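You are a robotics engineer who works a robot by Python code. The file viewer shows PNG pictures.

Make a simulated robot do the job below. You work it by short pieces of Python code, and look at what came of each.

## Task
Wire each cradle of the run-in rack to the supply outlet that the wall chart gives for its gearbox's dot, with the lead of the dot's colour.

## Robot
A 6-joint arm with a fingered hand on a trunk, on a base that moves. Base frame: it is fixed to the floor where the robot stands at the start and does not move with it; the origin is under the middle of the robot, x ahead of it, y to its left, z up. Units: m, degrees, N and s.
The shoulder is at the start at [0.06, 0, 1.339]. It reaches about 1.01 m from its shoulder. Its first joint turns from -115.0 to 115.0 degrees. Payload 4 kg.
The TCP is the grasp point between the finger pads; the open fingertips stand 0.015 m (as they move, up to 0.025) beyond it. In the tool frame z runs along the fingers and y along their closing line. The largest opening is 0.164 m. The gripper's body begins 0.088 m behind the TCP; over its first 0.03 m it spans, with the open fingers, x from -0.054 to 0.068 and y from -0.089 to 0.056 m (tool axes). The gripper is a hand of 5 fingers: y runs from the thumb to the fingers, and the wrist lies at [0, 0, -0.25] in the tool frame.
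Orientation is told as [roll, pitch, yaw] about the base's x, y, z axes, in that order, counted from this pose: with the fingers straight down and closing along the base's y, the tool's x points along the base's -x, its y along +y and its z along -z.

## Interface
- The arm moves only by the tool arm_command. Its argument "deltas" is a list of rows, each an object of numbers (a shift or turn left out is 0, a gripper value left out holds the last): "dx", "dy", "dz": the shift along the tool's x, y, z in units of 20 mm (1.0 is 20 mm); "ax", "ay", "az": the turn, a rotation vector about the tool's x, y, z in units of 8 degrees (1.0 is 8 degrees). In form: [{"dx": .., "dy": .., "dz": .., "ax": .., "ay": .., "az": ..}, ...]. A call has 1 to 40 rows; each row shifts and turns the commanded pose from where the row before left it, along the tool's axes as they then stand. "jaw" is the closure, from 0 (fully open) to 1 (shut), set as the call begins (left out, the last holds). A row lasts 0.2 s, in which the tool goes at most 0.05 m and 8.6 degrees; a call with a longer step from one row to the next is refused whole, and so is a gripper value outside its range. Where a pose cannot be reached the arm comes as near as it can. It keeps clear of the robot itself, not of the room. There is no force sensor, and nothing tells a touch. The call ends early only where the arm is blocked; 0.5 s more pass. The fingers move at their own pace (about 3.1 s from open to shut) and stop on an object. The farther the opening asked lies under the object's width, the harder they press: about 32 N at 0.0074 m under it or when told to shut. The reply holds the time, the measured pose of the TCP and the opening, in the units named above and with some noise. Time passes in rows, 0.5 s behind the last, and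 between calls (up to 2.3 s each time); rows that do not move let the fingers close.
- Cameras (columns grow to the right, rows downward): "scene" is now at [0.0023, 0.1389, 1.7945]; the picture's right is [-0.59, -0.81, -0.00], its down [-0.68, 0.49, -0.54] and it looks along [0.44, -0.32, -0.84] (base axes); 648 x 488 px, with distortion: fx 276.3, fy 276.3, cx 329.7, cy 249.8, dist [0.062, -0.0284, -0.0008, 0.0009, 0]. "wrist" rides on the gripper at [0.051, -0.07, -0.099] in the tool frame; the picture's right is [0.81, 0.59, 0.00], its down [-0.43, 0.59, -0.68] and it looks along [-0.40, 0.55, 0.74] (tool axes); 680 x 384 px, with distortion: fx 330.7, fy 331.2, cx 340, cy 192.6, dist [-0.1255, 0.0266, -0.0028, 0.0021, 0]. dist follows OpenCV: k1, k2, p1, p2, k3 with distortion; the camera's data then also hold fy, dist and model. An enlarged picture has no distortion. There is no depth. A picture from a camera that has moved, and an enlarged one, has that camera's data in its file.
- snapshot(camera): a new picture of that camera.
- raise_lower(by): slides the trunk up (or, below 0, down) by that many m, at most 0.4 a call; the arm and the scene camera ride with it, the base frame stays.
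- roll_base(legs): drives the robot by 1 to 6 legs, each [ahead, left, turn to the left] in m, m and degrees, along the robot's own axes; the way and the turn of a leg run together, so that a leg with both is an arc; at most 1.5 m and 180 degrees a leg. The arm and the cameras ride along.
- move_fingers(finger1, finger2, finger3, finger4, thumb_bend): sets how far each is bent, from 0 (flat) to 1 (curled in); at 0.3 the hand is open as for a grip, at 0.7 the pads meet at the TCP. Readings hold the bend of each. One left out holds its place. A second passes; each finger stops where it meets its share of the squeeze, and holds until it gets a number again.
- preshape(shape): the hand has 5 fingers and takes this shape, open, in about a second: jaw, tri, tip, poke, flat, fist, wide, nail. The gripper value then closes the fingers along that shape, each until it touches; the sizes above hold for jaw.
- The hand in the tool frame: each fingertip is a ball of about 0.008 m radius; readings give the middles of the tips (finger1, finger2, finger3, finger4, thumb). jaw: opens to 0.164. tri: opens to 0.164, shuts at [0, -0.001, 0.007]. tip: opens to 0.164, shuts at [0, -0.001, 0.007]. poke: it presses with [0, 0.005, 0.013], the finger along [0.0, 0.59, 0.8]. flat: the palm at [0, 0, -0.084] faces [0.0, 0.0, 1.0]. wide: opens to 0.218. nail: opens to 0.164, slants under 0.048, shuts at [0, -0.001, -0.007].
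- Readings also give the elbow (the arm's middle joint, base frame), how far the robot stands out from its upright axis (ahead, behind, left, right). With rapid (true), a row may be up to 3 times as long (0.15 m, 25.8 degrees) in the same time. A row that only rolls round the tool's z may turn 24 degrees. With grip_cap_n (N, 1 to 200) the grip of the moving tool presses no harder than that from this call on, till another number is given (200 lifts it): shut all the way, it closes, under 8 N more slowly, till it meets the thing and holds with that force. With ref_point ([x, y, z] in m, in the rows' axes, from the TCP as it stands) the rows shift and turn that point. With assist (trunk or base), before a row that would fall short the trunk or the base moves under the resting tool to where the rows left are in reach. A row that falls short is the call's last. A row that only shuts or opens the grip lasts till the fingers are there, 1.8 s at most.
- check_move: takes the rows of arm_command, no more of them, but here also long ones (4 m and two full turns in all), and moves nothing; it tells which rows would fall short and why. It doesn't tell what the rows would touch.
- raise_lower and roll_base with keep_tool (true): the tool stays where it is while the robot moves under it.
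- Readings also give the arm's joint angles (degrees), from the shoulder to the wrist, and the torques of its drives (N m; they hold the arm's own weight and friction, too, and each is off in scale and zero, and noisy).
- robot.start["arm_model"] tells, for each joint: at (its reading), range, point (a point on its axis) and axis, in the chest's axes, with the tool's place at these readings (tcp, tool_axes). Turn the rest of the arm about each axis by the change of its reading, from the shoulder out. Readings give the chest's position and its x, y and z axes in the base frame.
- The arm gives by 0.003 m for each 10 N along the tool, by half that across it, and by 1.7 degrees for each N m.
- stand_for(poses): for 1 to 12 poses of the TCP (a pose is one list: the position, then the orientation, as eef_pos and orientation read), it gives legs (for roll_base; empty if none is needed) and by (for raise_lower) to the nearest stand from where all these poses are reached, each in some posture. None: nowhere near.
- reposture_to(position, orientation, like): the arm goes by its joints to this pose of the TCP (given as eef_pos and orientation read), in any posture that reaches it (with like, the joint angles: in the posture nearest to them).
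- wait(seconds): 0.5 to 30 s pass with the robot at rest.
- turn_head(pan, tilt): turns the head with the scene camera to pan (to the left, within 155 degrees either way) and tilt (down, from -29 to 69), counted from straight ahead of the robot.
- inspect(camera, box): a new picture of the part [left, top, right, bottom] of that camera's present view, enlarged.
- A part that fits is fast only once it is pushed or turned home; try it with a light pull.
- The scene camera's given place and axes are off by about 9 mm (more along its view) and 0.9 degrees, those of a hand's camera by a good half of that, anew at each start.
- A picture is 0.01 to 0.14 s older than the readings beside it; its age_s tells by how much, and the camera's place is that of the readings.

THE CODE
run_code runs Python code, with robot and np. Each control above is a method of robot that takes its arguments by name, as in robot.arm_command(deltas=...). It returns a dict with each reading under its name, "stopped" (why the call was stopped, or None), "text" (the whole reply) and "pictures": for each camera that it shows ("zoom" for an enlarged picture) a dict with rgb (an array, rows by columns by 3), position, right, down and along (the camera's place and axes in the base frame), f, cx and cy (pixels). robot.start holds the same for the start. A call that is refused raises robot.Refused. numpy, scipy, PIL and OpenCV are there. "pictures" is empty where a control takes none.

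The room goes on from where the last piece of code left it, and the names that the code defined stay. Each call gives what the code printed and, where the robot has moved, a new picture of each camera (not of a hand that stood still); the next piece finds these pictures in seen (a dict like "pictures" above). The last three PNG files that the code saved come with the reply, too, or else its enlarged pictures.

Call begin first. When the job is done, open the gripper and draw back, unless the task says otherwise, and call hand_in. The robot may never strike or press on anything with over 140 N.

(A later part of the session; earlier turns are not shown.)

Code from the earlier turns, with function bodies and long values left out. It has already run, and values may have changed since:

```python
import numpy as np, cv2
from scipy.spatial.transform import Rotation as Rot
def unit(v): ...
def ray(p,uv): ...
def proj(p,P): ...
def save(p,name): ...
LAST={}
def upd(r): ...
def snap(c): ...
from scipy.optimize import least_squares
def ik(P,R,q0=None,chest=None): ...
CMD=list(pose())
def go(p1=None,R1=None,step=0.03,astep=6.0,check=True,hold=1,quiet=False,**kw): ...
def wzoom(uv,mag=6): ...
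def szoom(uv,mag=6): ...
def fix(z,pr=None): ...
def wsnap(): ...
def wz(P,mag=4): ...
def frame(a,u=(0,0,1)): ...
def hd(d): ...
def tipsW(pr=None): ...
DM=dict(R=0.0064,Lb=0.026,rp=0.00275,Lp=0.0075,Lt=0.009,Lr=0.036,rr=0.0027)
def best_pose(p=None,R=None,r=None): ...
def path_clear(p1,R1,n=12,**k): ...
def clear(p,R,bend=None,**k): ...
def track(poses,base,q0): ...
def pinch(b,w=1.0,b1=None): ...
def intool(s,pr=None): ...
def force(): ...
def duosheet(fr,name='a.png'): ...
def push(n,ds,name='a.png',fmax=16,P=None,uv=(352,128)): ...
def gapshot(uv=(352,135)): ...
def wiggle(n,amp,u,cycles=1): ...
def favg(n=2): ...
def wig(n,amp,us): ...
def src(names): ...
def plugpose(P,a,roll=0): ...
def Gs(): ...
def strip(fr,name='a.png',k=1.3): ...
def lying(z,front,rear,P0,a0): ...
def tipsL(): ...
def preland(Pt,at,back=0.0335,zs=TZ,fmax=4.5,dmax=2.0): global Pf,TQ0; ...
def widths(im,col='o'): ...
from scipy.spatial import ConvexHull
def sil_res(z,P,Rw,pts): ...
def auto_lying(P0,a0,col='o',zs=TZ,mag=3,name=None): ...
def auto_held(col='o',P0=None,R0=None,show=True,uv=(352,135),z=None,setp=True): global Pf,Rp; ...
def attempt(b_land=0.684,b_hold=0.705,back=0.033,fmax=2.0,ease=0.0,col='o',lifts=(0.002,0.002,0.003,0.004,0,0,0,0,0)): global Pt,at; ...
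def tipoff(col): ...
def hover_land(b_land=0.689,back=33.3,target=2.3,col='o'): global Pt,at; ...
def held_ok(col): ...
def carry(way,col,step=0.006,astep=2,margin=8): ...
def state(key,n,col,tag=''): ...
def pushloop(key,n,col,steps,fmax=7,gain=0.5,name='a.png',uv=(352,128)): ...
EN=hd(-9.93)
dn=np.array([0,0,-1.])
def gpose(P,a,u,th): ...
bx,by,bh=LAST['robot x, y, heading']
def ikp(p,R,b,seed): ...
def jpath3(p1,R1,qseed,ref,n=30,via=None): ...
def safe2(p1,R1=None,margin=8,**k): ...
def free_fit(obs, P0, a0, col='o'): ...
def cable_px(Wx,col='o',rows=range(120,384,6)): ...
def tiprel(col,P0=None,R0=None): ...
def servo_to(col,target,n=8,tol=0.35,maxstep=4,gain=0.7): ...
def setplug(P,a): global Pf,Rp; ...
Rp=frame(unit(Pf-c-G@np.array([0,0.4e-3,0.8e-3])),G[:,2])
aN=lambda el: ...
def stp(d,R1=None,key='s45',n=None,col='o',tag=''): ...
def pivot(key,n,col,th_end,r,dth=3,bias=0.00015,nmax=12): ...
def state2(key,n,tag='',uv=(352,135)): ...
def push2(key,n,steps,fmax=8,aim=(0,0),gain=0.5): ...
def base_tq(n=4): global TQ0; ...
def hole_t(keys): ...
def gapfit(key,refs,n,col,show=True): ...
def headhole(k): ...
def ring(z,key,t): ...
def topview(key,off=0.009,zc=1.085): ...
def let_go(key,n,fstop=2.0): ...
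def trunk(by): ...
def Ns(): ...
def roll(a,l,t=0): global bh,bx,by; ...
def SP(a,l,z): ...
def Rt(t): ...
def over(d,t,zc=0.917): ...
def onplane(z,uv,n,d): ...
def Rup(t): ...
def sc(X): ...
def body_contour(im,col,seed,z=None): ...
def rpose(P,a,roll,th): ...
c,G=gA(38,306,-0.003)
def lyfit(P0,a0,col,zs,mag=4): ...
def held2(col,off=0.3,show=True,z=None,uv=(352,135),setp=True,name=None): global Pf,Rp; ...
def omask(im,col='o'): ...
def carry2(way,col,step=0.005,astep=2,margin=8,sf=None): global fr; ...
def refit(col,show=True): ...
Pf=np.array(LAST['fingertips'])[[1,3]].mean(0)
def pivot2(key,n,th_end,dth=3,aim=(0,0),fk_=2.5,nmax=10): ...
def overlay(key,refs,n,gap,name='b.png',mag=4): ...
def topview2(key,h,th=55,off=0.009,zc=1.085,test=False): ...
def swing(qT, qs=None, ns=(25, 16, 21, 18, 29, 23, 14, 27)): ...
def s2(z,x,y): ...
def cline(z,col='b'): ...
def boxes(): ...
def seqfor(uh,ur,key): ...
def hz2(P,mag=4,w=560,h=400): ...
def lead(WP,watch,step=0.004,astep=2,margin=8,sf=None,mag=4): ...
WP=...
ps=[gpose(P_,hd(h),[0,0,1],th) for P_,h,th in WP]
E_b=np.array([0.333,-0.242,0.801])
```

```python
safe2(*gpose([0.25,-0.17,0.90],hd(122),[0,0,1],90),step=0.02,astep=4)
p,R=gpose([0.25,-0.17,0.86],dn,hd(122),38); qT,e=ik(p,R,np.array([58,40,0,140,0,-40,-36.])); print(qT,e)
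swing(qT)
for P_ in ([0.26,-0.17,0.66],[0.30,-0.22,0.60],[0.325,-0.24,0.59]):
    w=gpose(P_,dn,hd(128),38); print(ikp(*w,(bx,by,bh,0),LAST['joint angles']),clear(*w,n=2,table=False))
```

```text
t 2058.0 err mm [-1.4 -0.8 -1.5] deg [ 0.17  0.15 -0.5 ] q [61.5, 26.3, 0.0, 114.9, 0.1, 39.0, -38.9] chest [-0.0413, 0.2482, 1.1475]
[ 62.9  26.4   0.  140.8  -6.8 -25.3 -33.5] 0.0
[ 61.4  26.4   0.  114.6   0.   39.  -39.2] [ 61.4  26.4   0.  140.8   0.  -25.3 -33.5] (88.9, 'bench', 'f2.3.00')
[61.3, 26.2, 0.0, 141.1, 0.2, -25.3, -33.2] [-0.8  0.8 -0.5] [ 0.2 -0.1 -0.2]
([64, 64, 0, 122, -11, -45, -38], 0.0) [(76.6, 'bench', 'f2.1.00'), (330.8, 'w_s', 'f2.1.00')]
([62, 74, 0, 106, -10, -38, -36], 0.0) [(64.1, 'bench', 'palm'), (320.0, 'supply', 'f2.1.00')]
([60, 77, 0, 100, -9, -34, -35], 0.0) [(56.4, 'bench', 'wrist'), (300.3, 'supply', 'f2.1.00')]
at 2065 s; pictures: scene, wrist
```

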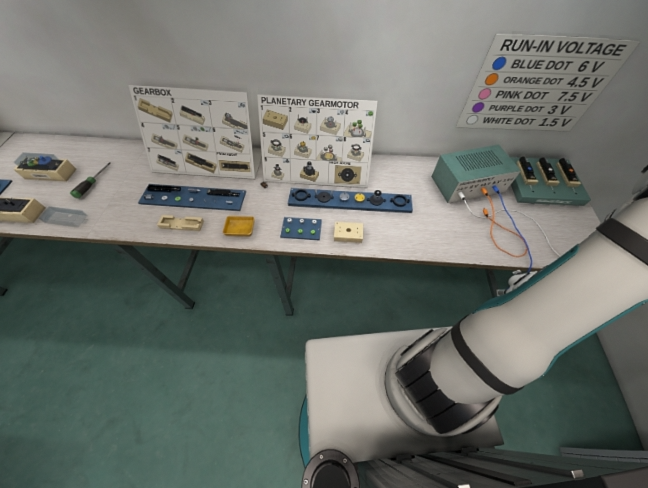

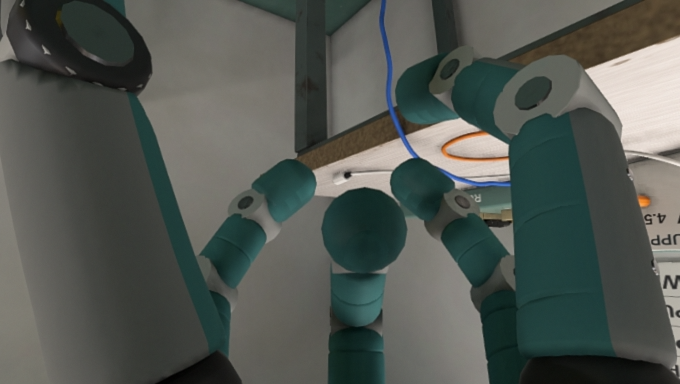

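```python
safe2(*gpose([0.25,-0.18,0.74],dn,hd(128),38),step=0.015,astep=3)
safe2(*gpose([0.255,-0.185,0.62],dn,hd(128),38),step=0.015,astep=3,hold=3); upd(robot.wait(seconds=5)); go(hold=2,quiet=True)
w1=wsnap(); save(cv2.resize(w1['rgb'],None,fx=2,fy=2),'a.png')
S=snap('scene'); s=szoom(proj(S,np.array([0.33,-0.24,0.6])),3); save(cv2.resize(s['rgb'],None,fx=1.6,fy=1.6),'b.png')
```

```text
t 2069.5 err mm [-0.7  2.4 -2.8] deg [ 0.2  -0.09 -0.19] q [66.4, 50.0, 0.0, 130.8, -13.9, -38.9, -36.1] chest [-0.0414, 0.2478, 1.1475]
t 2072.4 err mm [-0.4  2.3 -1.5] deg [ 0.16 -0.17 -0.15] q [65.9, 71.0, 0.0, 116.3, -11.8, -45.2, -38.2] chest [-0.0413, 0.2479, 1.1475]
at 2080 s; pictures: scene, wrist, a.png, b.png
```

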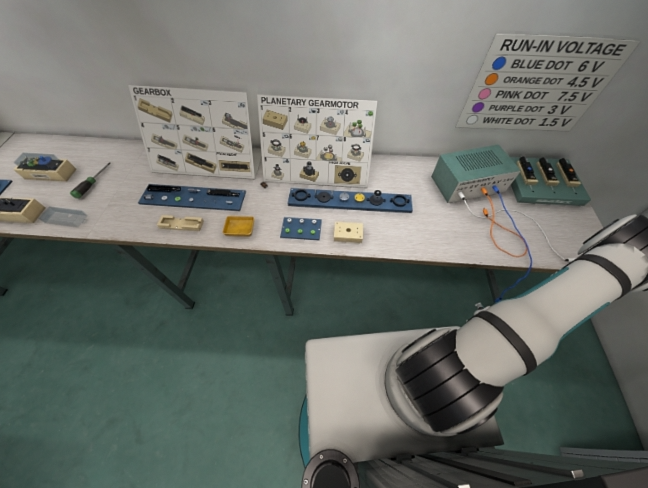

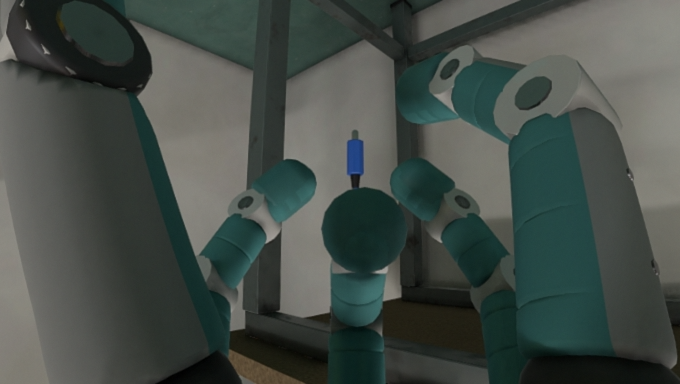

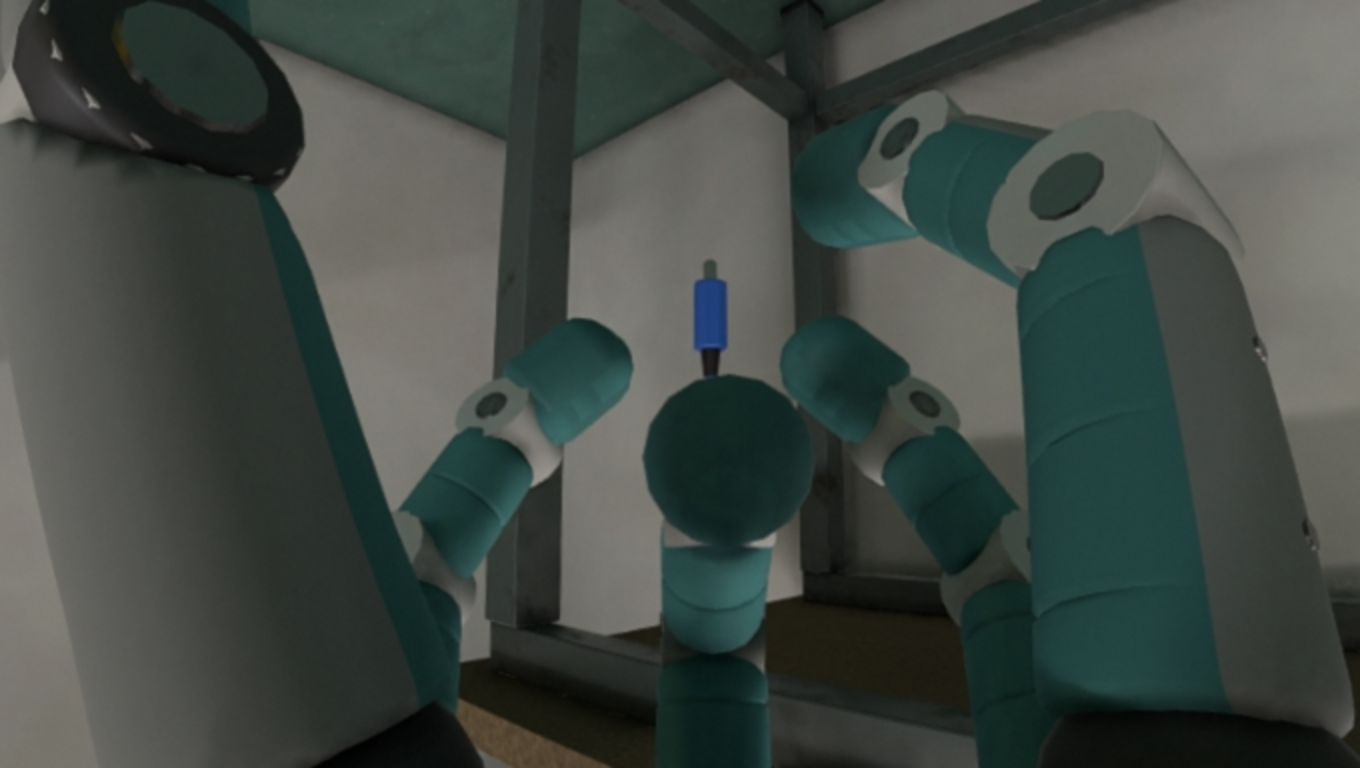

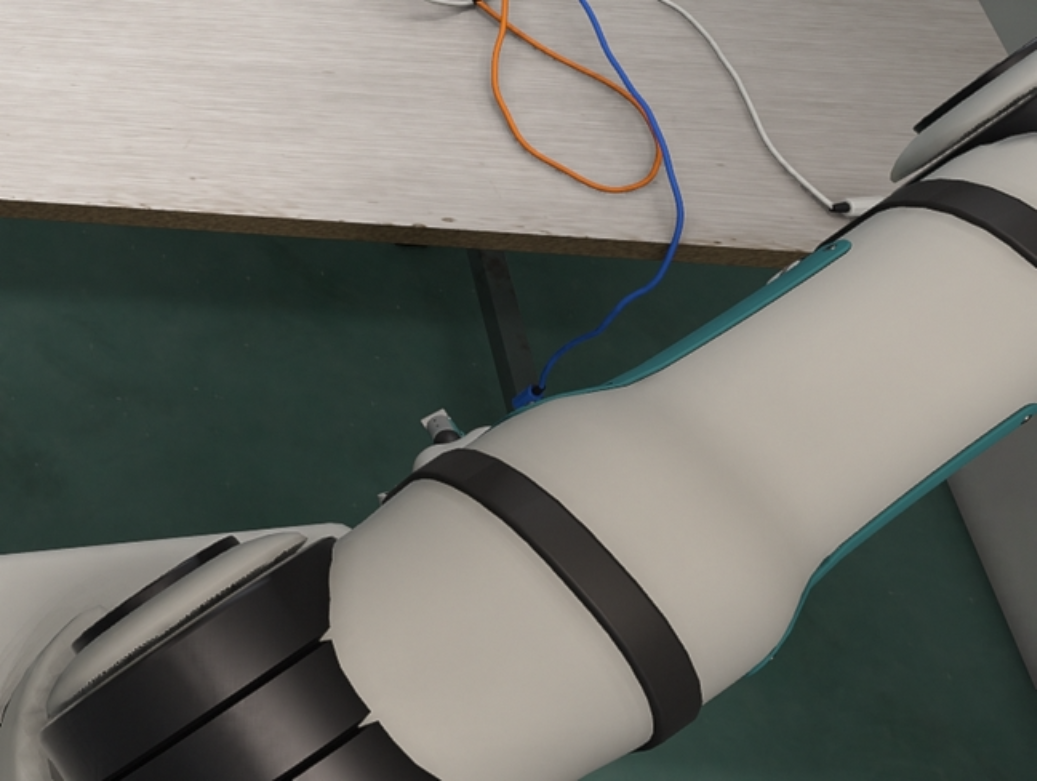

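```python
def wzb(uv,mag): return fix(wzoom(uv,mag))
for i in range(4):
    z1=wzb((355,158),6); pts,ce=body_contour(z1['rgb'],'b',np.array([340,192])); print(ce.round(1)); upd(robot.wait(seconds=0.6))
d=ray(z1,ce); d=d[1] if isinstance(d,tuple) else d
P0=z1['position']+unit(d)*0.25+dn*0.013
P1,a1=free_fit([z1],P0,dn,'b')
p,R=gpose(P1+[0,0,0.034]+hd(150)*0.06,dn,hd(150),38); print(ikp(p,R,(bx,by,bh,0),LAST['joint angles']))
safe2(p,R,step=0.01,astep=3,hold=3); go(hold=2,quiet=True); go(hold=2,quiet=True)
z2=wz(P1-a1*0.013,5); P2,a2=free_fit([z2],P1,a1,'b'); P3,a3=free_fit([z1,z2],P1,a1,'b')
save(np.vstack([z1['rgb'],z2['rgb']]),'a.png')
```

```text
[340.7 189.3]
[340.6 189.1]
[340.6 189.1]
[340.6 189.1]
fit [ 0.3297 -0.2694  0.5686] [ 0.019 -0.027 -0.999] rms 0.34 [527]
([74, 75, 0, 100, -49, -34, -30], 0.0)
t 2090.0 err mm [-1.2  2.6 -1.3] deg [ 0.32  0.09 -0.23] q [73.8, 74.6, 0.0, 100.8, -48.0, -34.6, -30.1] chest [-0.0415, 0.2475, 1.1475]
fit [ 0.3308 -0.2681  0.5687] [ 0.036 -0.024 -0.999] rms 0.31 [557]
fit [ 0.327  -0.2661  0.5697] [-0.008  0.003 -1.   ] rms 1.15 [527, 557]
at 2093 s; pictures: scene, wrist, a.png
```

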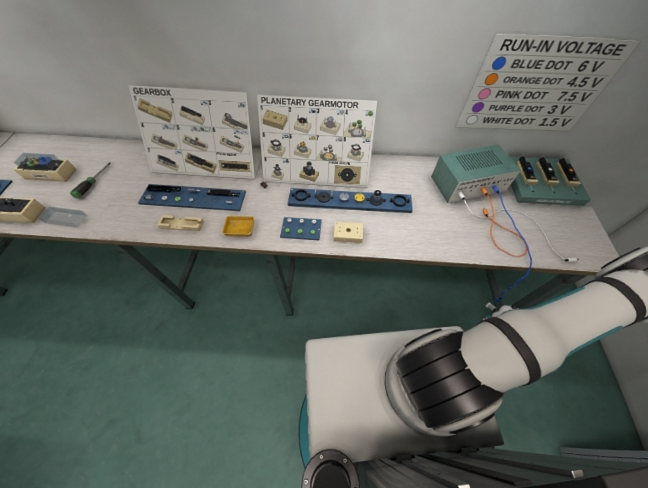

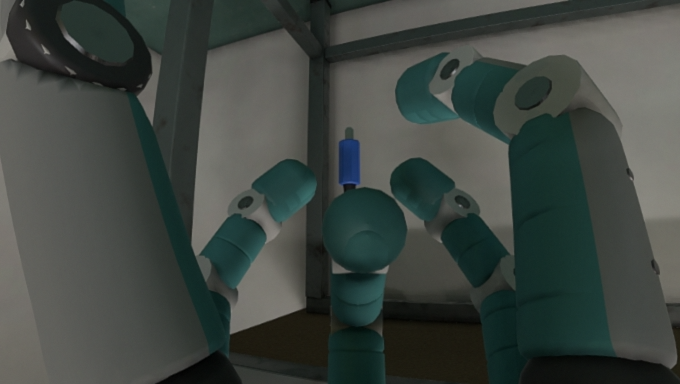

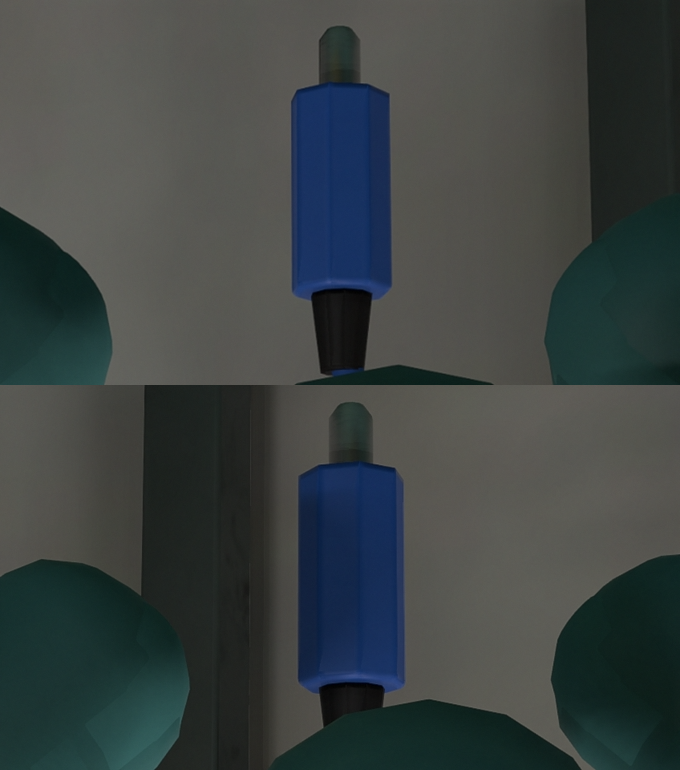

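```python
from scipy.ndimage import map_coordinates
def subpix(z,P,Rw,half=6,minc=12,nper=2.0,skip_teal=True):
    # sample the picture across the model's outline; return the half-way crossings between inner and outer colour
    k=np.radians(45*np.arange(8)); ring=np.c_[np.zeros(8),np.cos(k),np.sin(k)]*DM['R']
    V=np.vstack([ring,ring-[DM['Lb'],0,0]])@Rw.T+P; D=V-z['position']
    uv=np.c_[D@z['right'],D@z['down']]/(D@z['along'])[:,None]*z['f']+[z['cx'],z['cy']]
    H=uv[ConvexHull(uv).vertices]; ce=H.mean(0); im=cv2.GaussianBlur(z['rgb'].astype(np.float32),(0,0),0.8); out=[]
    ax0=proj(z,P); ax1=proj(z,P-Rw[:,0]*0.026); ad=unit(ax0-ax1); sc_=np.linalg.norm(ax0-ax1)/26; s=np.arange(-half,half+.01,0.5)
    for A,B_ in zip(H,np.roll(H,-1,0)):
        L=np.linalg.norm(B_-A)
        if L<8: continue
        t=(B_-A)/L; n=np.array([t[1],-t[0]]); n*=np.sign(n@(A-ce))
        for l in np.arange(4,L-4,nper):
            X=A+t*l; lat=abs((X-ax0)@np.array([ad[1],-ad[0]]))/sc_; al=(X-ax1)@ad/sc_
            if al>13 and lat<3.2: continue
            if al<13 and lat<4.3: continue
            Q=X+np.outer(s,n)
            if Q.min()<1 or Q[:,0].max()>im.shape[1]-2 or Q[:,1].max()>im.shape[0]-2: continue
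            C=np.stack([map_coordinates(im[...,j],[Q[:,1],Q[:,0]],order=1) for j in range(3)],1); ci,co=C[:4].mean(0),C[-4:].mean(0); dv=ci-co
            if np.linalg.norm(dv)<minc: continue
            if skip_teal and any(f[1]>f[0]*1.35+4 and f[1]*0.84<f[2]<f[1]*1.12 for f in (ci,co)): continue
            w=(C-co)@dv/(dv@dv); j=np.where((w[:-1]>=0.5)&(w[1:]<0.5))[0]
            if len(j)==0: continue
            j=j[-1]; out.append(X+n*(s[j]+0.5*(w[j]-0.5)/(w[j]-w[j+1])))
    return np.array(out)
def vfit(obs,P0,a,col=None,roll=None,show=True,bias=None,free=False):
    B=frame(a,[0,0,1] if abs(a[2])<0.8 else [1,0,0])
    def mk(x): return P0+x[:3]*1e-3,B@Rot.from_rotvec([0,x[5]*free,x[6]*free]).as_matrix()@Rot.from_rotvec([x[3],0,0]).as_matrix()
    def solve_(C,x0s):
        best=None
        for x0 in x0s:
            s=least_squares(lambda x:np.r_[np.concatenate([sil_res(z,*mk(x),p)-0.5+x[4] for z,p in C]),(x[4]-(bias or 0))*(0.01 if bias is None else 300),x[5:]*10],x0,x_scale=[1,1,1,.1,.3,.05,.05],loss='soft_l1',f_scale=0.5)
            if best is None or s.cost<best.cost: best=s
        return best
    x=np.zeros(7)
    if col: x=solve_([(z,body_contour(z['rgb'],col,proj(z,P0-a*0.013))[0]) for z in obs],[[0,0,0,r,0,0,0] for r in (0,.26,.52)]).x
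    for it in range(2):
        C=[(z,subpix(z,*mk(x))) for z in obs]; s=solve_(C,[np.r_[x[:3],x[3]+r,x[4:]] for r in ((0,.26,.52) if it==0 else (0,))]); x=s.x
    P,Rw=mk(x)
    if show: print('vfit',P.round(4),Rw[:,0].round(3),'roll',round(np.degrees(x[3])%45,1),'bias',x[4].round(2),'rms',np.sqrt(np.mean(s.fun**2)).round(2),[len(p) for z,p in C])
    return P,Rw,C
for z_ in (z1,z2):
    for b_ in (None,0.3): vfit([z_],P3,dn,'b',bias=b_)
vfit([z1,z2],P3,dn,'b')
p,R=gpose(P3+[0,0,0.038]+hd(100)*0.055,dn,hd(105),38); print(ikp(p,R,(bx,by,bh,0),LAST['joint angles']),path_clear(p,R,n=20,table=False))
```

```text
vfit [ 0.3299 -0.2696  0.5684] [ 0.  0. -1.] roll 36.6 bias -0.57 rms 0.26 [218]
vfit [ 0.3287 -0.2682  0.5689] [ 0.  0. -1.] roll 40.0 bias 0.3 rms 0.29 [222]
vfit [ 0.3297 -0.2674  0.5688] [ 0.  0. -1.] roll 35.8 bias 0.25 rms 0.23 [235]
vfit [ 0.3296 -0.2674  0.5689] [ 0.  0. -1.] roll 35.8 bias 0.3 rms 0.22 [235]
vfit [ 0.3267 -0.2658  0.5698] [ 0.  0. -1.] roll 38.8 bias 0.84 rms 0.56 [223, 240]
([50, 73, 0, 105, 26, -36, -37], 0.0) (28.4, 'bench', 'wrist')
at 2093 s; pictures: none, as the robot has not moved
```

```python
Pd=np.array([0.3287,-0.2675,0.569])
def dfit(col,mag=3.8,bias=0.3,show=True):
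    global Pd
    z=wz(Pd-dn*0.014,mag); P,Rw,C=vfit([z],Pd,dn,col,bias=bias,show=False); Pd=P
    T=tipsW(z['tool'])[[1,3]].mean(0); Fp=frame(dn,z['tool'][1]@G[:,2]); v=(T-P)@Fp*1000
    P2,_,_=vfit([z],P,dn,None,bias=None,show=False); v2=(T-P2)@Fp*1000
    if show: print('  tips',v.round(1),'free-bias',v2.round(1),'P',P.round(4),len(C[0][1]),[LAST['bend'][k] for k in (1,3)])
    z['pts']=C[0][1]; return v,Fp,z
UH=128
safe2(*gpose(Pd+[0,0,0.034]+hd(UH)*0.05,dn,hd(UH),38),step=0.01,astep=3,hold=3,quiet=True); go(hold=2,quiet=True); v,Fp,z=dfit('b')
pinch(0.665,0.5)
safe2(*gpose(Pd+[0,0,0.034]+hd(UH)*0.022,dn,hd(UH),38),step=0.005,astep=3,hold=3,quiet=True); go(hold=2,quiet=True); v,Fp,z=dfit('b'); v,Fp,z=dfit('b')
im=z['rgb'].copy(); im=np.clip(im*1.8,0,255).astype(np.uint8)
for q in z['pts'].round().astype(int): im[q[1],q[0]]=(0,255,0)
save(cv2.resize(im,None,fx=2,fy=2),'a.png')
```

```text
tips [-34.6  -0.8  49.7] free-bias [-34.9  -0.8  50.7] P [ 0.3284 -0.2673  0.5693] 180 [0.62, 0.62]
  tips [-33.2  -0.6  22.7] free-bias [-33.6  -0.6  23.9] P [ 0.329  -0.2677  0.5696] 217 [0.66, 0.66]
  tips [-33.2  -0.6  22.8] free-bias [-33.6  -0.6  23.9] P [ 0.329  -0.2677  0.5696] 217 [0.66, 0.66]
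at 2108 s; pictures: scene, wrist, a.png
```

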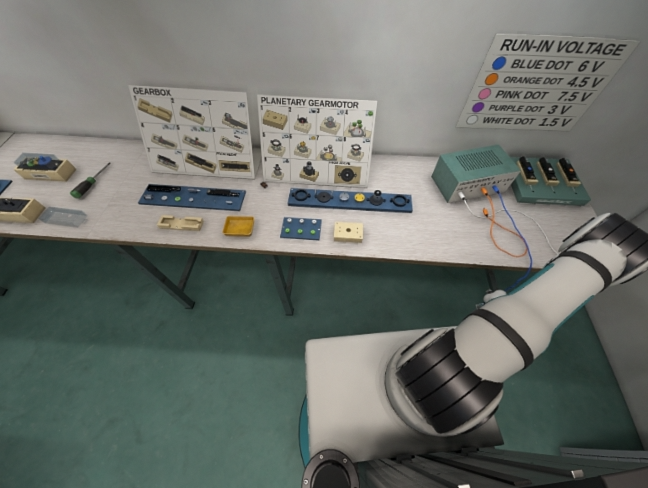

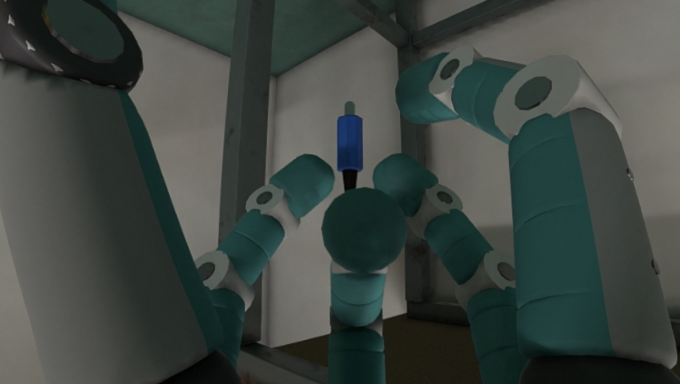

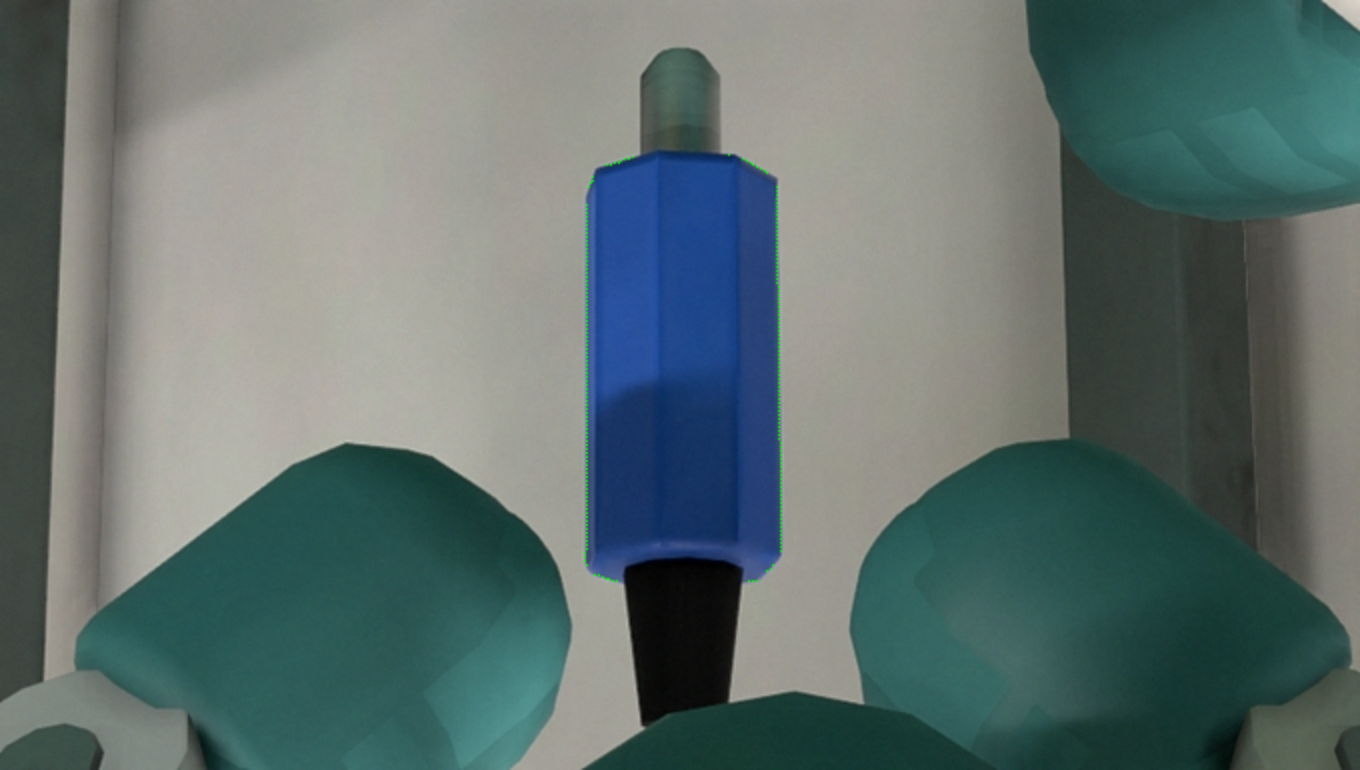

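```python
def dservo(col,target,n=10,maxstep=6,**k):
    for i in range(n):
        v,Fp,z=dfit(col,**k); e=np.array(target)-v
        if np.all(np.abs(e)<[0.6,0.6,0.4]) or i==n-1: break
        e*=[0.7,0.6,0.8]; e*=min(1,maxstep/np.linalg.norm(e))
        go(CMD[0]+Fp@e/1000,step=0.002,hold=3,quiet=True,check=False)
    return z
z=dservo('b',[-34.8,0,-1.5]); print(tipsL().round(1).tolist())
save(cv2.resize(np.clip(z['rgb']*1.8,0,255).astype(np.uint8),None,fx=2,fy=2),'a.png')
```

```text
tips [-33.2  -0.6  22.8] free-bias [-33.5  -0.6  23.6] P [ 0.329  -0.2677  0.5695] 216 [0.66, 0.66]
  tips [-32.9  -0.5  16.9] free-bias [-33.3  -0.5  18.2] P [ 0.3292 -0.2677  0.5696] 225 [0.66, 0.66]
  tips [-35.    0.3  10.2] free-bias [-35.4   0.3  11.4] P [ 0.3292 -0.2664  0.5684] 235 [0.66, 0.66]
  tips [-34.5   0.4   4.5] free-bias [-35.    0.5   5.7] P [ 0.3294 -0.2666  0.5691] 246 [0.66, 0.66]
  tips [-35.    0.   -0.4] free-bias [-35.4   0.1   0.8] P [ 0.3292 -0.2674  0.5693] 256 [0.66, 0.66]
  tips [-34.7  -0.5  -1.1] free-bias [-35.2  -0.4   0.1] P [ 0.3288 -0.2683  0.5694] 259 [0.66, 0.66]
  tips [-34.5  -0.4  -1.9] free-bias [-35.   -0.4  -0.7] P [ 0.3283 -0.2679  0.5692] 259 [0.66, 0.66]
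[[-1.0, -15.5, -1.4], [-0.8, 15.9, -1.8]]
at 2128 s; pictures: scene, wrist, a.png
```

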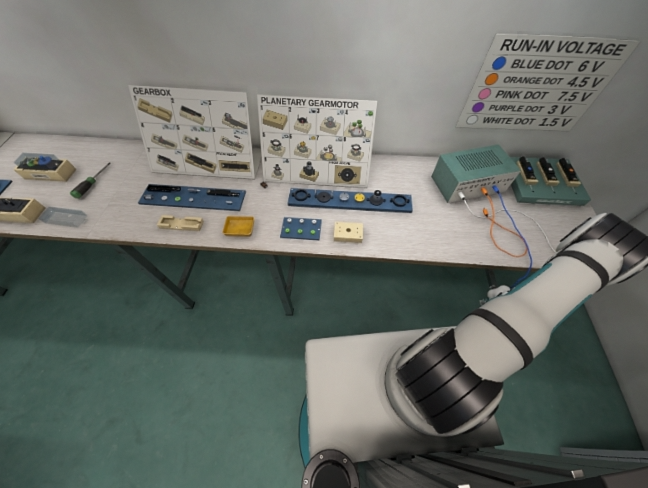

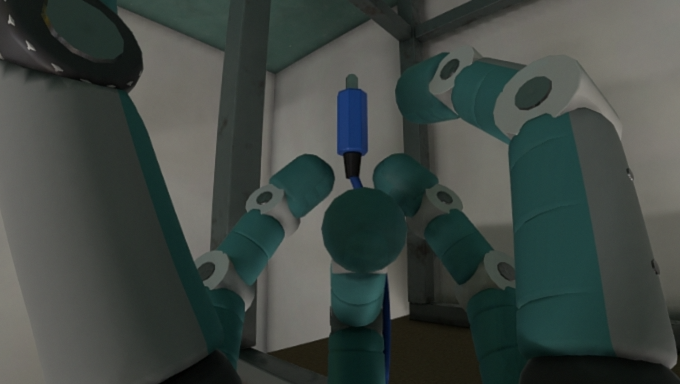

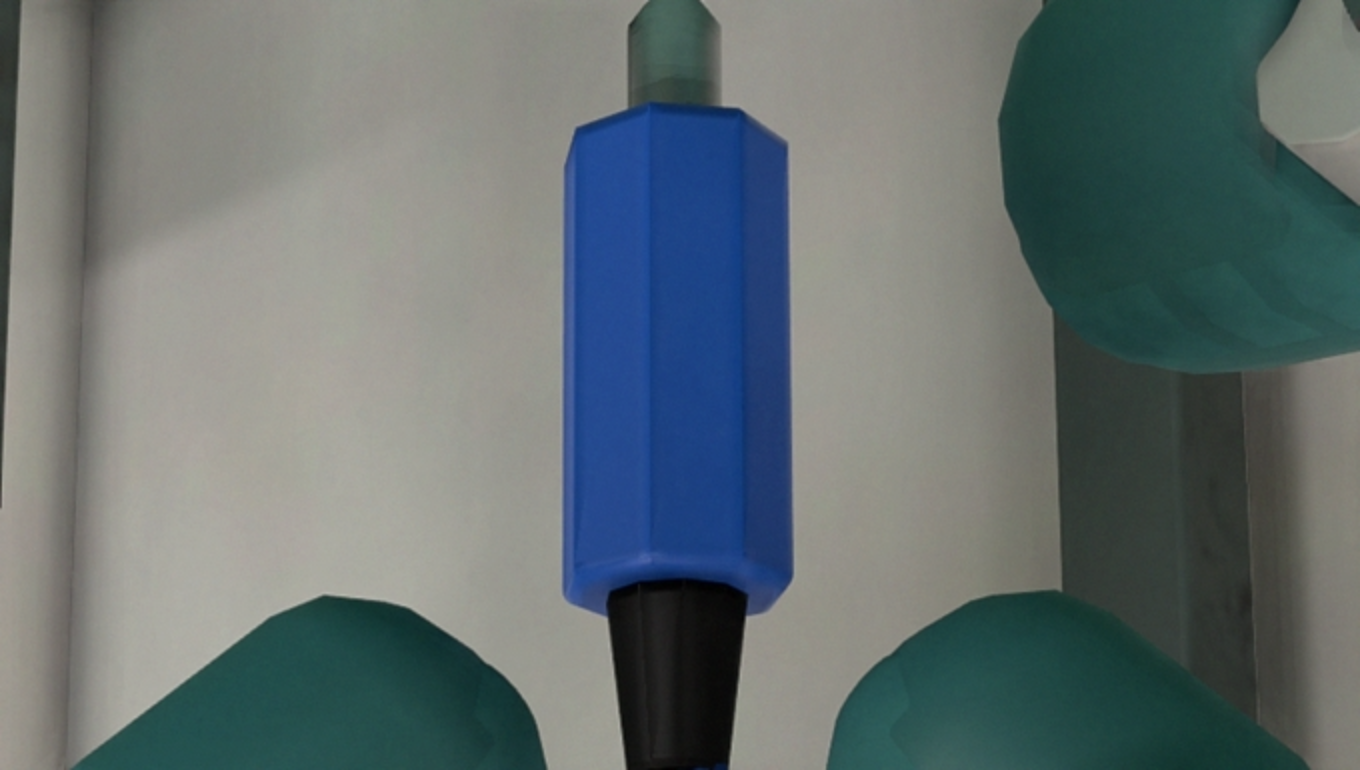

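```python
pinch(0.678,0.5); print(tipsL().round(1).tolist())
z=dservo('b',[-33.6,0,-1.0],n=4)
setplug(Pd,dn); fr=[]
fr.append(held2('b',setp=False)['crop'])
pinch(0.708,0)
for i in range(3):
    fr.append(held2('b')['crop']); print(tipsL().round(1).tolist()); go(hold=1,quiet=True,check=False)
strip([np.clip(f*1.8,0,255).astype(np.uint8) for f in fr],k=1.1)
```

```text
[[0.0, -14.0, -0.1], [-0.4, 14.4, -0.9]]
  tips [-33.9  -0.4  -0.9] free-bias [-34.3  -0.3   0.3] P [ 0.3282 -0.2678  0.5692] 259 [0.67, 0.67]
  held2: front [34.4  0.7 -1.6] theta 36.6 yaw 0.3 x [34.59  0.28  0.02  0.   -0.25 -0.18] rms 0.32
  held2: front [35.8  2.3 -3.1] theta 34.5 yaw 3.4 x [35.48 -0.11  0.06  0.06  0.52 -0.13] rms 0.39
[[0.3, -9.5, -0.2], [0.6, 10.1, -0.9]]
  held2: front [36.2  1.1 -4.5] theta 33.9 yaw 1.7 x [35.54 -0.    0.01 -0.03 -0.27 -0.36] rms 0.49
[[0.8, -9.0, -1.6], [0.8, 9.1, -1.7]]
  held2: front [36.2  1.1 -4.5] theta 33.8 yaw 1.7 x [35.56  0.    0.   -0.   -0.27 -0.34] rms 0.5
[[0.8, -9.0, -1.6], [0.8, 9.1, -1.7]]
at 2138 s; pictures: scene, wrist, a.png
```

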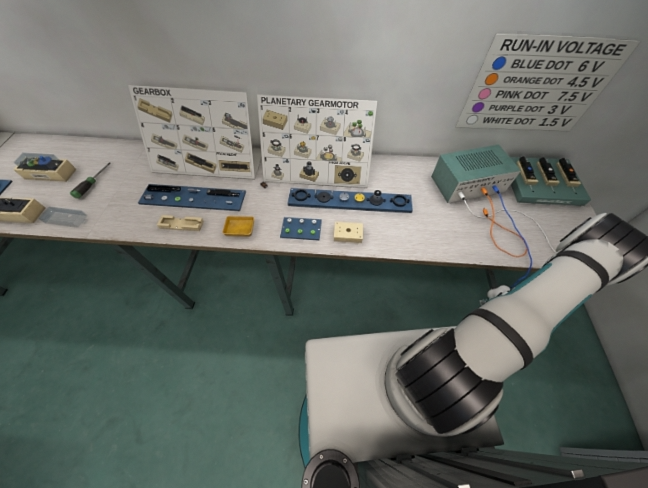

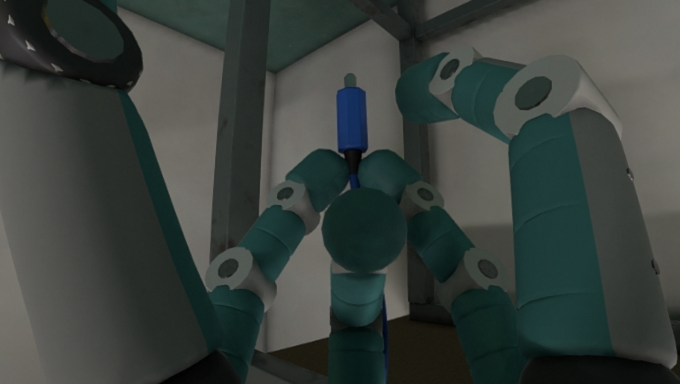

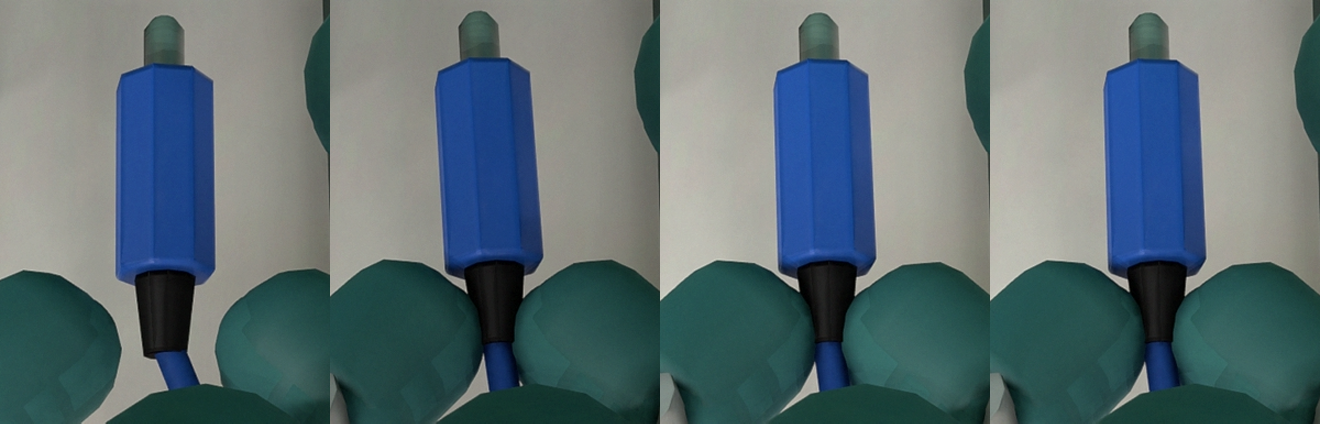

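```python
def held3(col,show=True,bias=0.3,setp=False,mag=3.6,uv=(352,128)):
    global Pf,Rp
    z=intool(fix(wzoom(uv,mag))); P,Rw,C=vfit([z],Pf,Rp[:,0],col,bias=bias,show=False,free=True); a=Rw[:,0]
    T=np.array(LAST['fingertips'])[[1,3]]; v=(T-P)@frame(a,G[:,2])*1000
    if show: print('  held3: front',((P-c)@G*1000).round(1),'theta',np.degrees(np.arccos(a[2])).round(1),'yaw',np.degrees(np.arcsin(a@G[:,1])).round(1),'tips',v.round(1).tolist(),len(C[0][1]))
    if setp: Pf,Rp=P,frame(a,G[:,2])
    return z
held3('b')
pinch(0.678,4); go(CMD[0]+dn*0.0014,step=0.002,hold=3,quiet=True,check=False); upd(robot.wait(seconds=3))
z=dservo('b',[-32.3,0.3,-1.0],n=5)
setplug(Pd,dn); fr=[]
fr.append(held2('b',setp=False)['crop']); held3('b')
pinch(0.708,0)
for i in range(3):
    fr.append(held2('b')['crop']); print(tipsL().round(1).tolist()); go(hold=1,quiet=True,check=False)
held3('b')
strip([np.clip(f*1.8,0,255).astype(np.uint8) for f in fr],k=1.1)
```

```text
held3: front [35.1  1.2 -1.7] theta 35.6 yaw 1.8 tips [[-34.5, -9.1, -1.4], [-34.0, 9.0, -1.5]] 242
  tips [-30.3  -1.8 -10.8] free-bias [-15.   -2.7 -63.2] P [ 0.3216 -0.2616  0.5721] 87 [0.67, 0.67]
  tips [-28.8   0.1  -5.1] free-bias [-27.1  -0.2  -8.1] P [ 0.3215 -0.2608  0.5748] 85 [0.67, 0.67]
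  tips [-32.   -0.3  -2.2] free-bias [ -1.8  -2.2 -72.3] P [ 0.321  -0.2608  0.5744] 80 [0.67, 0.67]
  tips [-31.6  -0.1  -2.9] free-bias [   5.4   -5.2 -125.1] P [ 0.32   -0.2594  0.5747] 84 [0.67, 0.67]
  tips [-32.7   0.7  -1.1] free-bias [-30.5   0.4  -5.3] P [ 0.3212 -0.2597  0.5745] 83 [0.67, 0.67]
  held2: front [35.4  1.7 -9.9] theta 27.5 yaw 10.3 x [36.66 -5.46  0.21  0.18  0.25  1.76] rms 0.71
  held3: front [ 37.3   1.9 -12.3] theta 38.9 yaw 12.0 tips [[-40.0, -6.6, 10.4], [-35.1, 19.7, 9.8]] 224
  held2: front [34.6  2.  -8.6] theta 25.8 yaw 10.2 x [35.79 -3.71  0.24  0.18  0.25  2.43] rms 0.85
[[0.2, -8.7, -0.1], [-0.4, 7.3, 0.9]]
  held2: front [34.8  1.9 -8.9] theta 26.1 yaw 10.2 x [35.54 -3.58 -0.    0.    0.26  2.31] rms 0.82
[[0.2, -8.7, -0.1], [0.3, 7.0, -0.4]]
  held2: front [34.8  2.  -8.8] theta 26.3 yaw 10.3 x [35.47 -3.56 -0.    0.    0.27  2.33] rms 0.83
[[0.2, -8.7, -0.1], [0.3, 7.0, -0.4]]
  held3: front [ 37.4   2.1 -12.7] theta 38.8 yaw 12.1 tips [[-38.8, -2.8, 12.0], [-35.4, 12.6, 11.7]] 217
at 2154 s; pictures: scene, wrist, a.png
```

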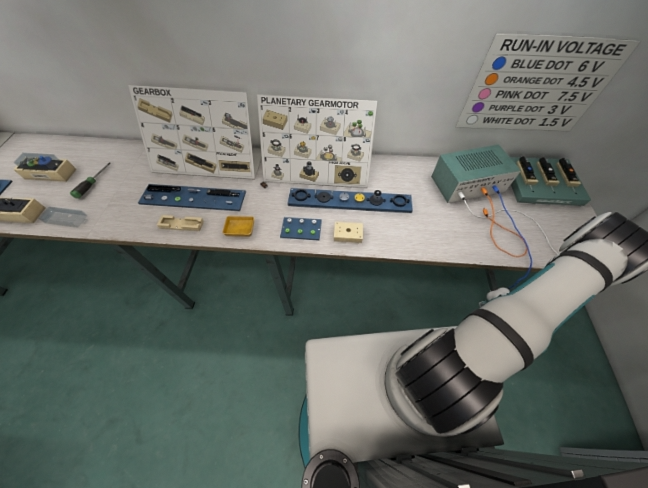

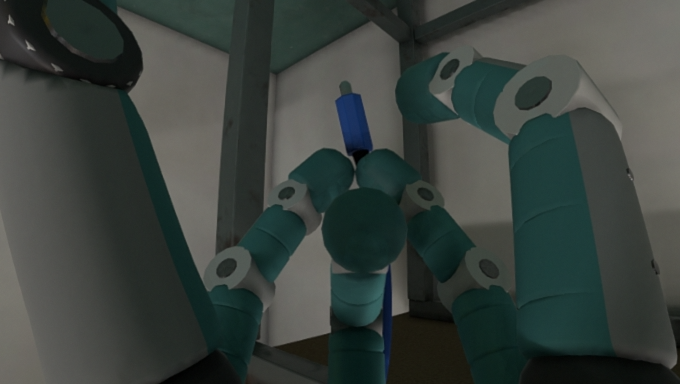

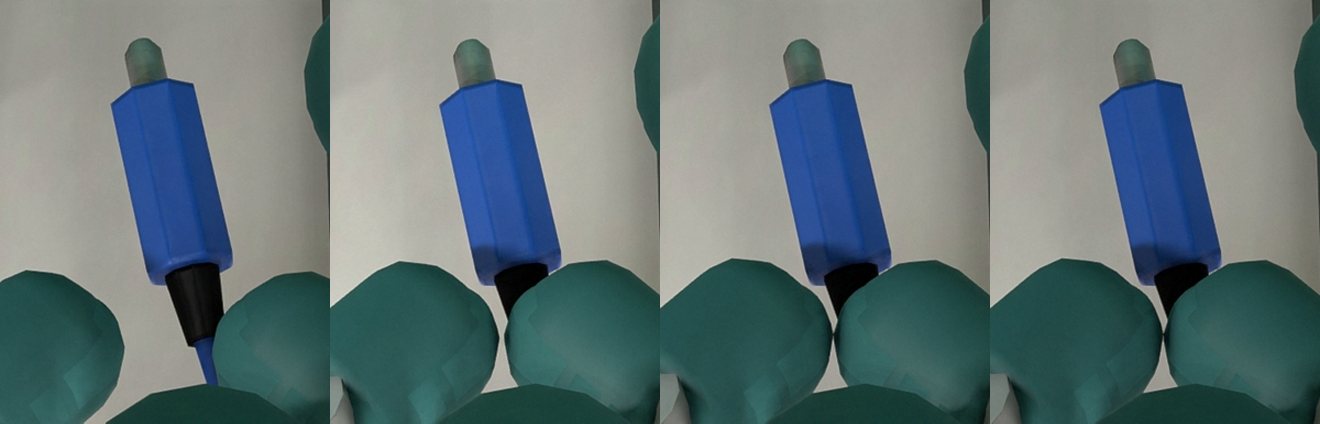

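```python
pinch(0.665,1.0); held3('b',setp=True)
p,R=best_pose(); Pd=p+R@Pf; ad=R@Rp[:,0]; print(Pd,ad)
def dfit(col,mag=3.6,bias=0.3,show=True):
    global Pd,ad
    z=wz(Pd-ad*0.014,mag); P,Rw,C=vfit([z],Pd,ad,col,bias=bias,show=False,free=True); Pd=P; ad=Rw[:,0]
    T=tipsW(z['tool'])[[1,3]].mean(0); Fp=frame(ad,z['tool'][1]@G[:,2]); v=(T-P)@Fp*1000; at_=z['tool'][1].T@ad
    if show: print('  tips',v.round(1),'theta',np.degrees(np.arccos(at_[2])).round(1),'yaw',np.degrees(np.arcsin(at_@G[:,1])).round(1),'P',P.round(4),ad.round(3),len(C[0][1]),[LAST['bend'][k] for k in (1,3)])
    z['pts']=C[0][1]; assert len(C[0][1])>130,'bad fit'; return v,Fp,z
v,Fp,z=dfit('b')
w=gpose(Pd-ad*0.034+Fp[:,2]*0.014,ad,hd(UH),38); print(ikp(*w,(bx,by,bh,0),LAST['joint angles']),clear(*w,n=2,table=False))
safe2(*w,step=0.004,astep=2,hold=3,quiet=True); go(hold=2,quiet=True); v,Fp,z=dfit('b')
z=dservo('b',[-33.8,0,-1.2],n=8,maxstep=5)
save(cv2.resize(np.clip(z['rgb']*1.8,0,255).astype(np.uint8),None,fx=2,fy=2),'a.png')
```

```text
held3: front [ 37.4   1.6 -12.1] theta 38.4 yaw 11.8 tips [[-40.5, -9.3, 10.2], [-35.6, 21.6, 9.7]] 223
[ 0.3269 -0.2701  0.5695] [-0.1519 -0.1342 -0.9792]
  tips [-38.    6.2  10.2] theta 38.9 yaw 11.8 P [ 0.3269 -0.27    0.5695] [-0.157 -0.129 -0.979] 222 [0.66, 0.66]
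([56, 76, 0, 100, 12, -35, -56], 0.0) [(34.9, 'bench', 'wrist'), (296.5, 'w_s', 'palm')]
  tips [-34.1  -0.6  12.9] theta 36.3 yaw 0.2 P [ 0.3265 -0.2695  0.5696] [-0.14  -0.146 -0.979] 220 [0.66, 0.66]
  tips [-34.1  -0.6  13.1] theta 36.6 yaw 0.2 P [ 0.3265 -0.2695  0.5695] [-0.143 -0.142 -0.98 ] 220 [0.66, 0.66]
  tips [-34.2  -0.9   7.4] theta 35.4 yaw 0.2 P [ 0.327  -0.2694  0.5691] [-0.13  -0.159 -0.979] 228 [0.66, 0.66]
  tips [-34.5  -0.5   3.8] theta 36.1 yaw 0.4 P [ 0.3274 -0.2702  0.5691] [-0.14  -0.151 -0.978] 233 [0.66, 0.66]
  tips [-34.5  -0.2   4.4] theta 37.2 yaw 0.2 P [ 0.3298 -0.2737  0.5685] [-0.15  -0.135 -0.979] 233 [0.66, 0.66]
  tips [-34.8  -0.3   1.9] theta 33.4 yaw 0.0 P [ 0.3315 -0.277   0.569 ] [-0.106 -0.184 -0.977] 236 [0.66, 0.66]
  tips [-34.8  -0.5   4.3] theta 37.1 yaw 0.4 P [ 0.3332 -0.2798  0.5682] [-0.15  -0.138 -0.979] 232 [0.66, 0.66]
  tips [-33.   -1.1   4.1] theta 37.0 yaw 0.2 P [ 0.3358 -0.2831  0.5698] [-0.148 -0.138 -0.979] 233 [0.66, 0.66]
  tips [-33.5  -1.    4.3] theta 37.5 yaw 0.2 P [ 0.3381 -0.2873  0.5697] [-0.153 -0.13  -0.98 ] 235 [0.66, 0.66]
at 2169 s; pictures: scene, wrist, a.png
```

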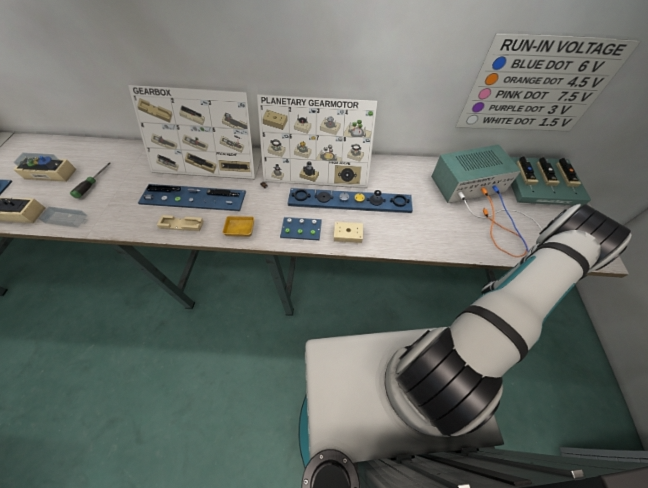

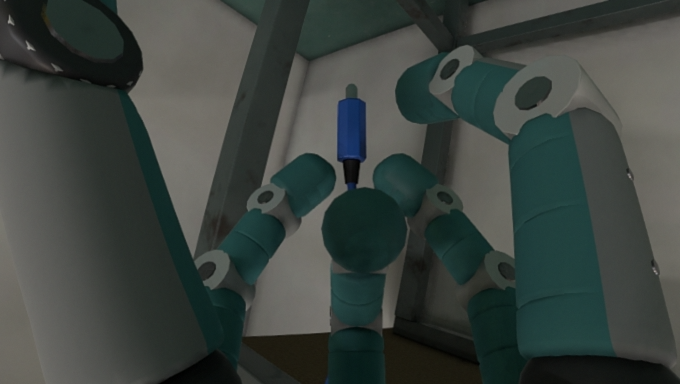

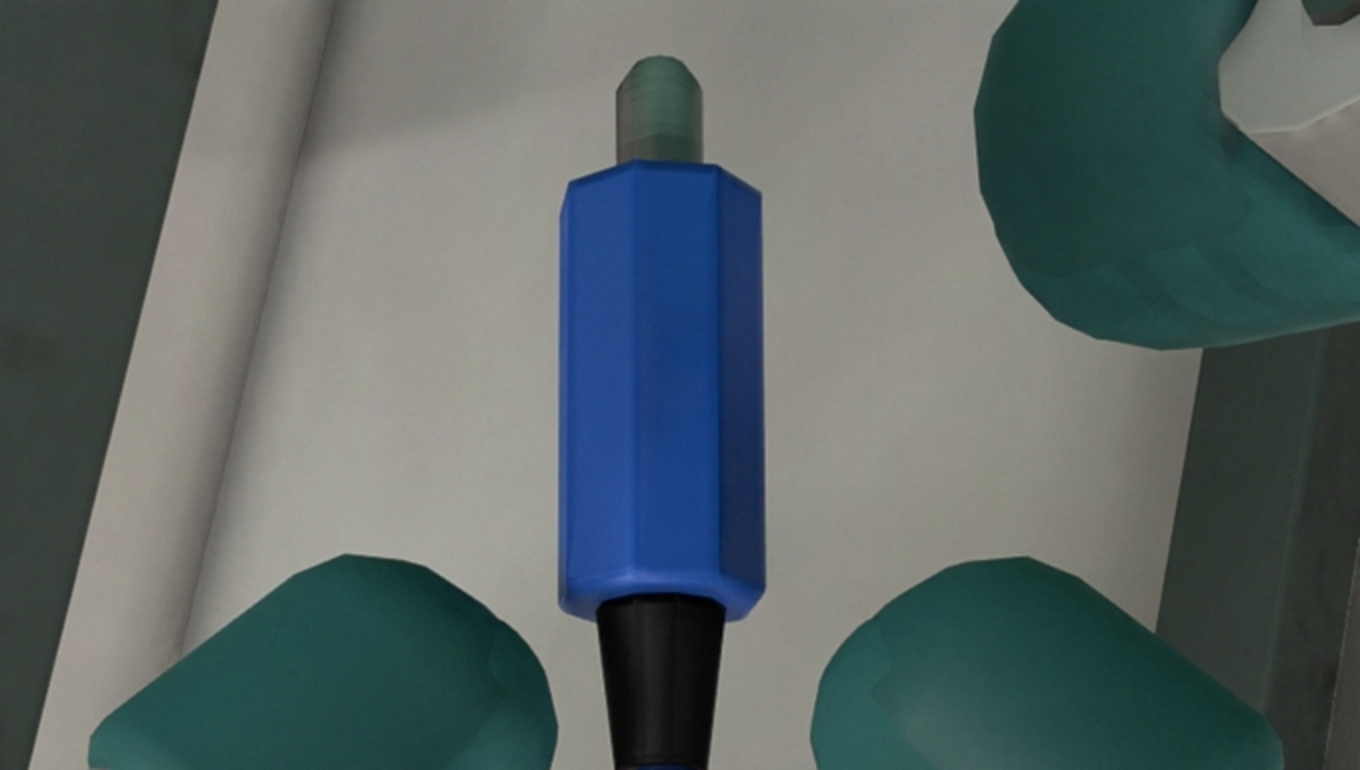

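```python
go(CMD[0]+hd(UH)*0.03,step=0.003,hold=3,quiet=True); upd(robot.wait(seconds=2))
Pd=np.array([0.3268,-0.2697,0.5695]); v,Fp,z=dfit('b')
w=gpose(Pd-ad*0.034+Fp[:,2]*0.012,ad,hd(UH),48); print(ikp(*w,(bx,by,bh,0),LAST['joint angles']),clear(*w,n=2,table=False))
safe2(*w,step=0.004,astep=2,hold=3,quiet=True); go(hold=2,quiet=True)
z=dservo('b',[-33.8,0,-1.2],n=6,maxstep=5)
save(cv2.resize(np.clip(z['rgb']*1.8,0,255).astype(np.uint8),None,fx=2,fy=2),'a.png')
```

```text
tips [-33.8   1.7  12.6] theta 36.6 yaw 0.1 P [ 0.3266 -0.2688  0.57  ] [-0.142 -0.141 -0.98 ] 218 [0.66, 0.66]
([58, 80, 0, 100, 4, -51, -51], 0.0) [(57.2, 'bench', 'palm'), (306.6, 'rack', 'f2.2.00')]
  tips [-36.   -1.3  11.3] theta 47.4 yaw 0.2 P [ 0.3263 -0.2679  0.57  ] [-0.139 -0.147 -0.979] 226 [0.66, 0.66]
  tips [-35.2  -0.7   6.5] theta 48.1 yaw 0.2 P [ 0.3265 -0.2677  0.5696] [-0.146 -0.138 -0.98 ] 235 [0.66, 0.66]
  tips [-34.7  -0.4   1.1] theta 48.3 yaw 0.2 P [ 0.326  -0.2675  0.5693] [-0.149 -0.135 -0.98 ] 246 [0.66, 0.66]
  tips [-34.3   0.2  -0.6] theta 48.1 yaw 0.2 P [ 0.3261 -0.2682  0.5692] [-0.146 -0.138 -0.98 ] 250 [0.66, 0.66]
  tips [-33.2  -0.2  -1.3] theta 47.8 yaw 0.1 P [ 0.3261 -0.2685  0.5695] [-0.143 -0.141 -0.98 ] 251 [0.66, 0.66]
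  tips [-33.9   0.8  -1.6] theta 48.2 yaw 0.2 P [ 0.3261 -0.2678  0.5695] [-0.147 -0.137 -0.98 ] 251 [0.66, 0.66]
at 2182 s; pictures: scene, wrist, a.png
```

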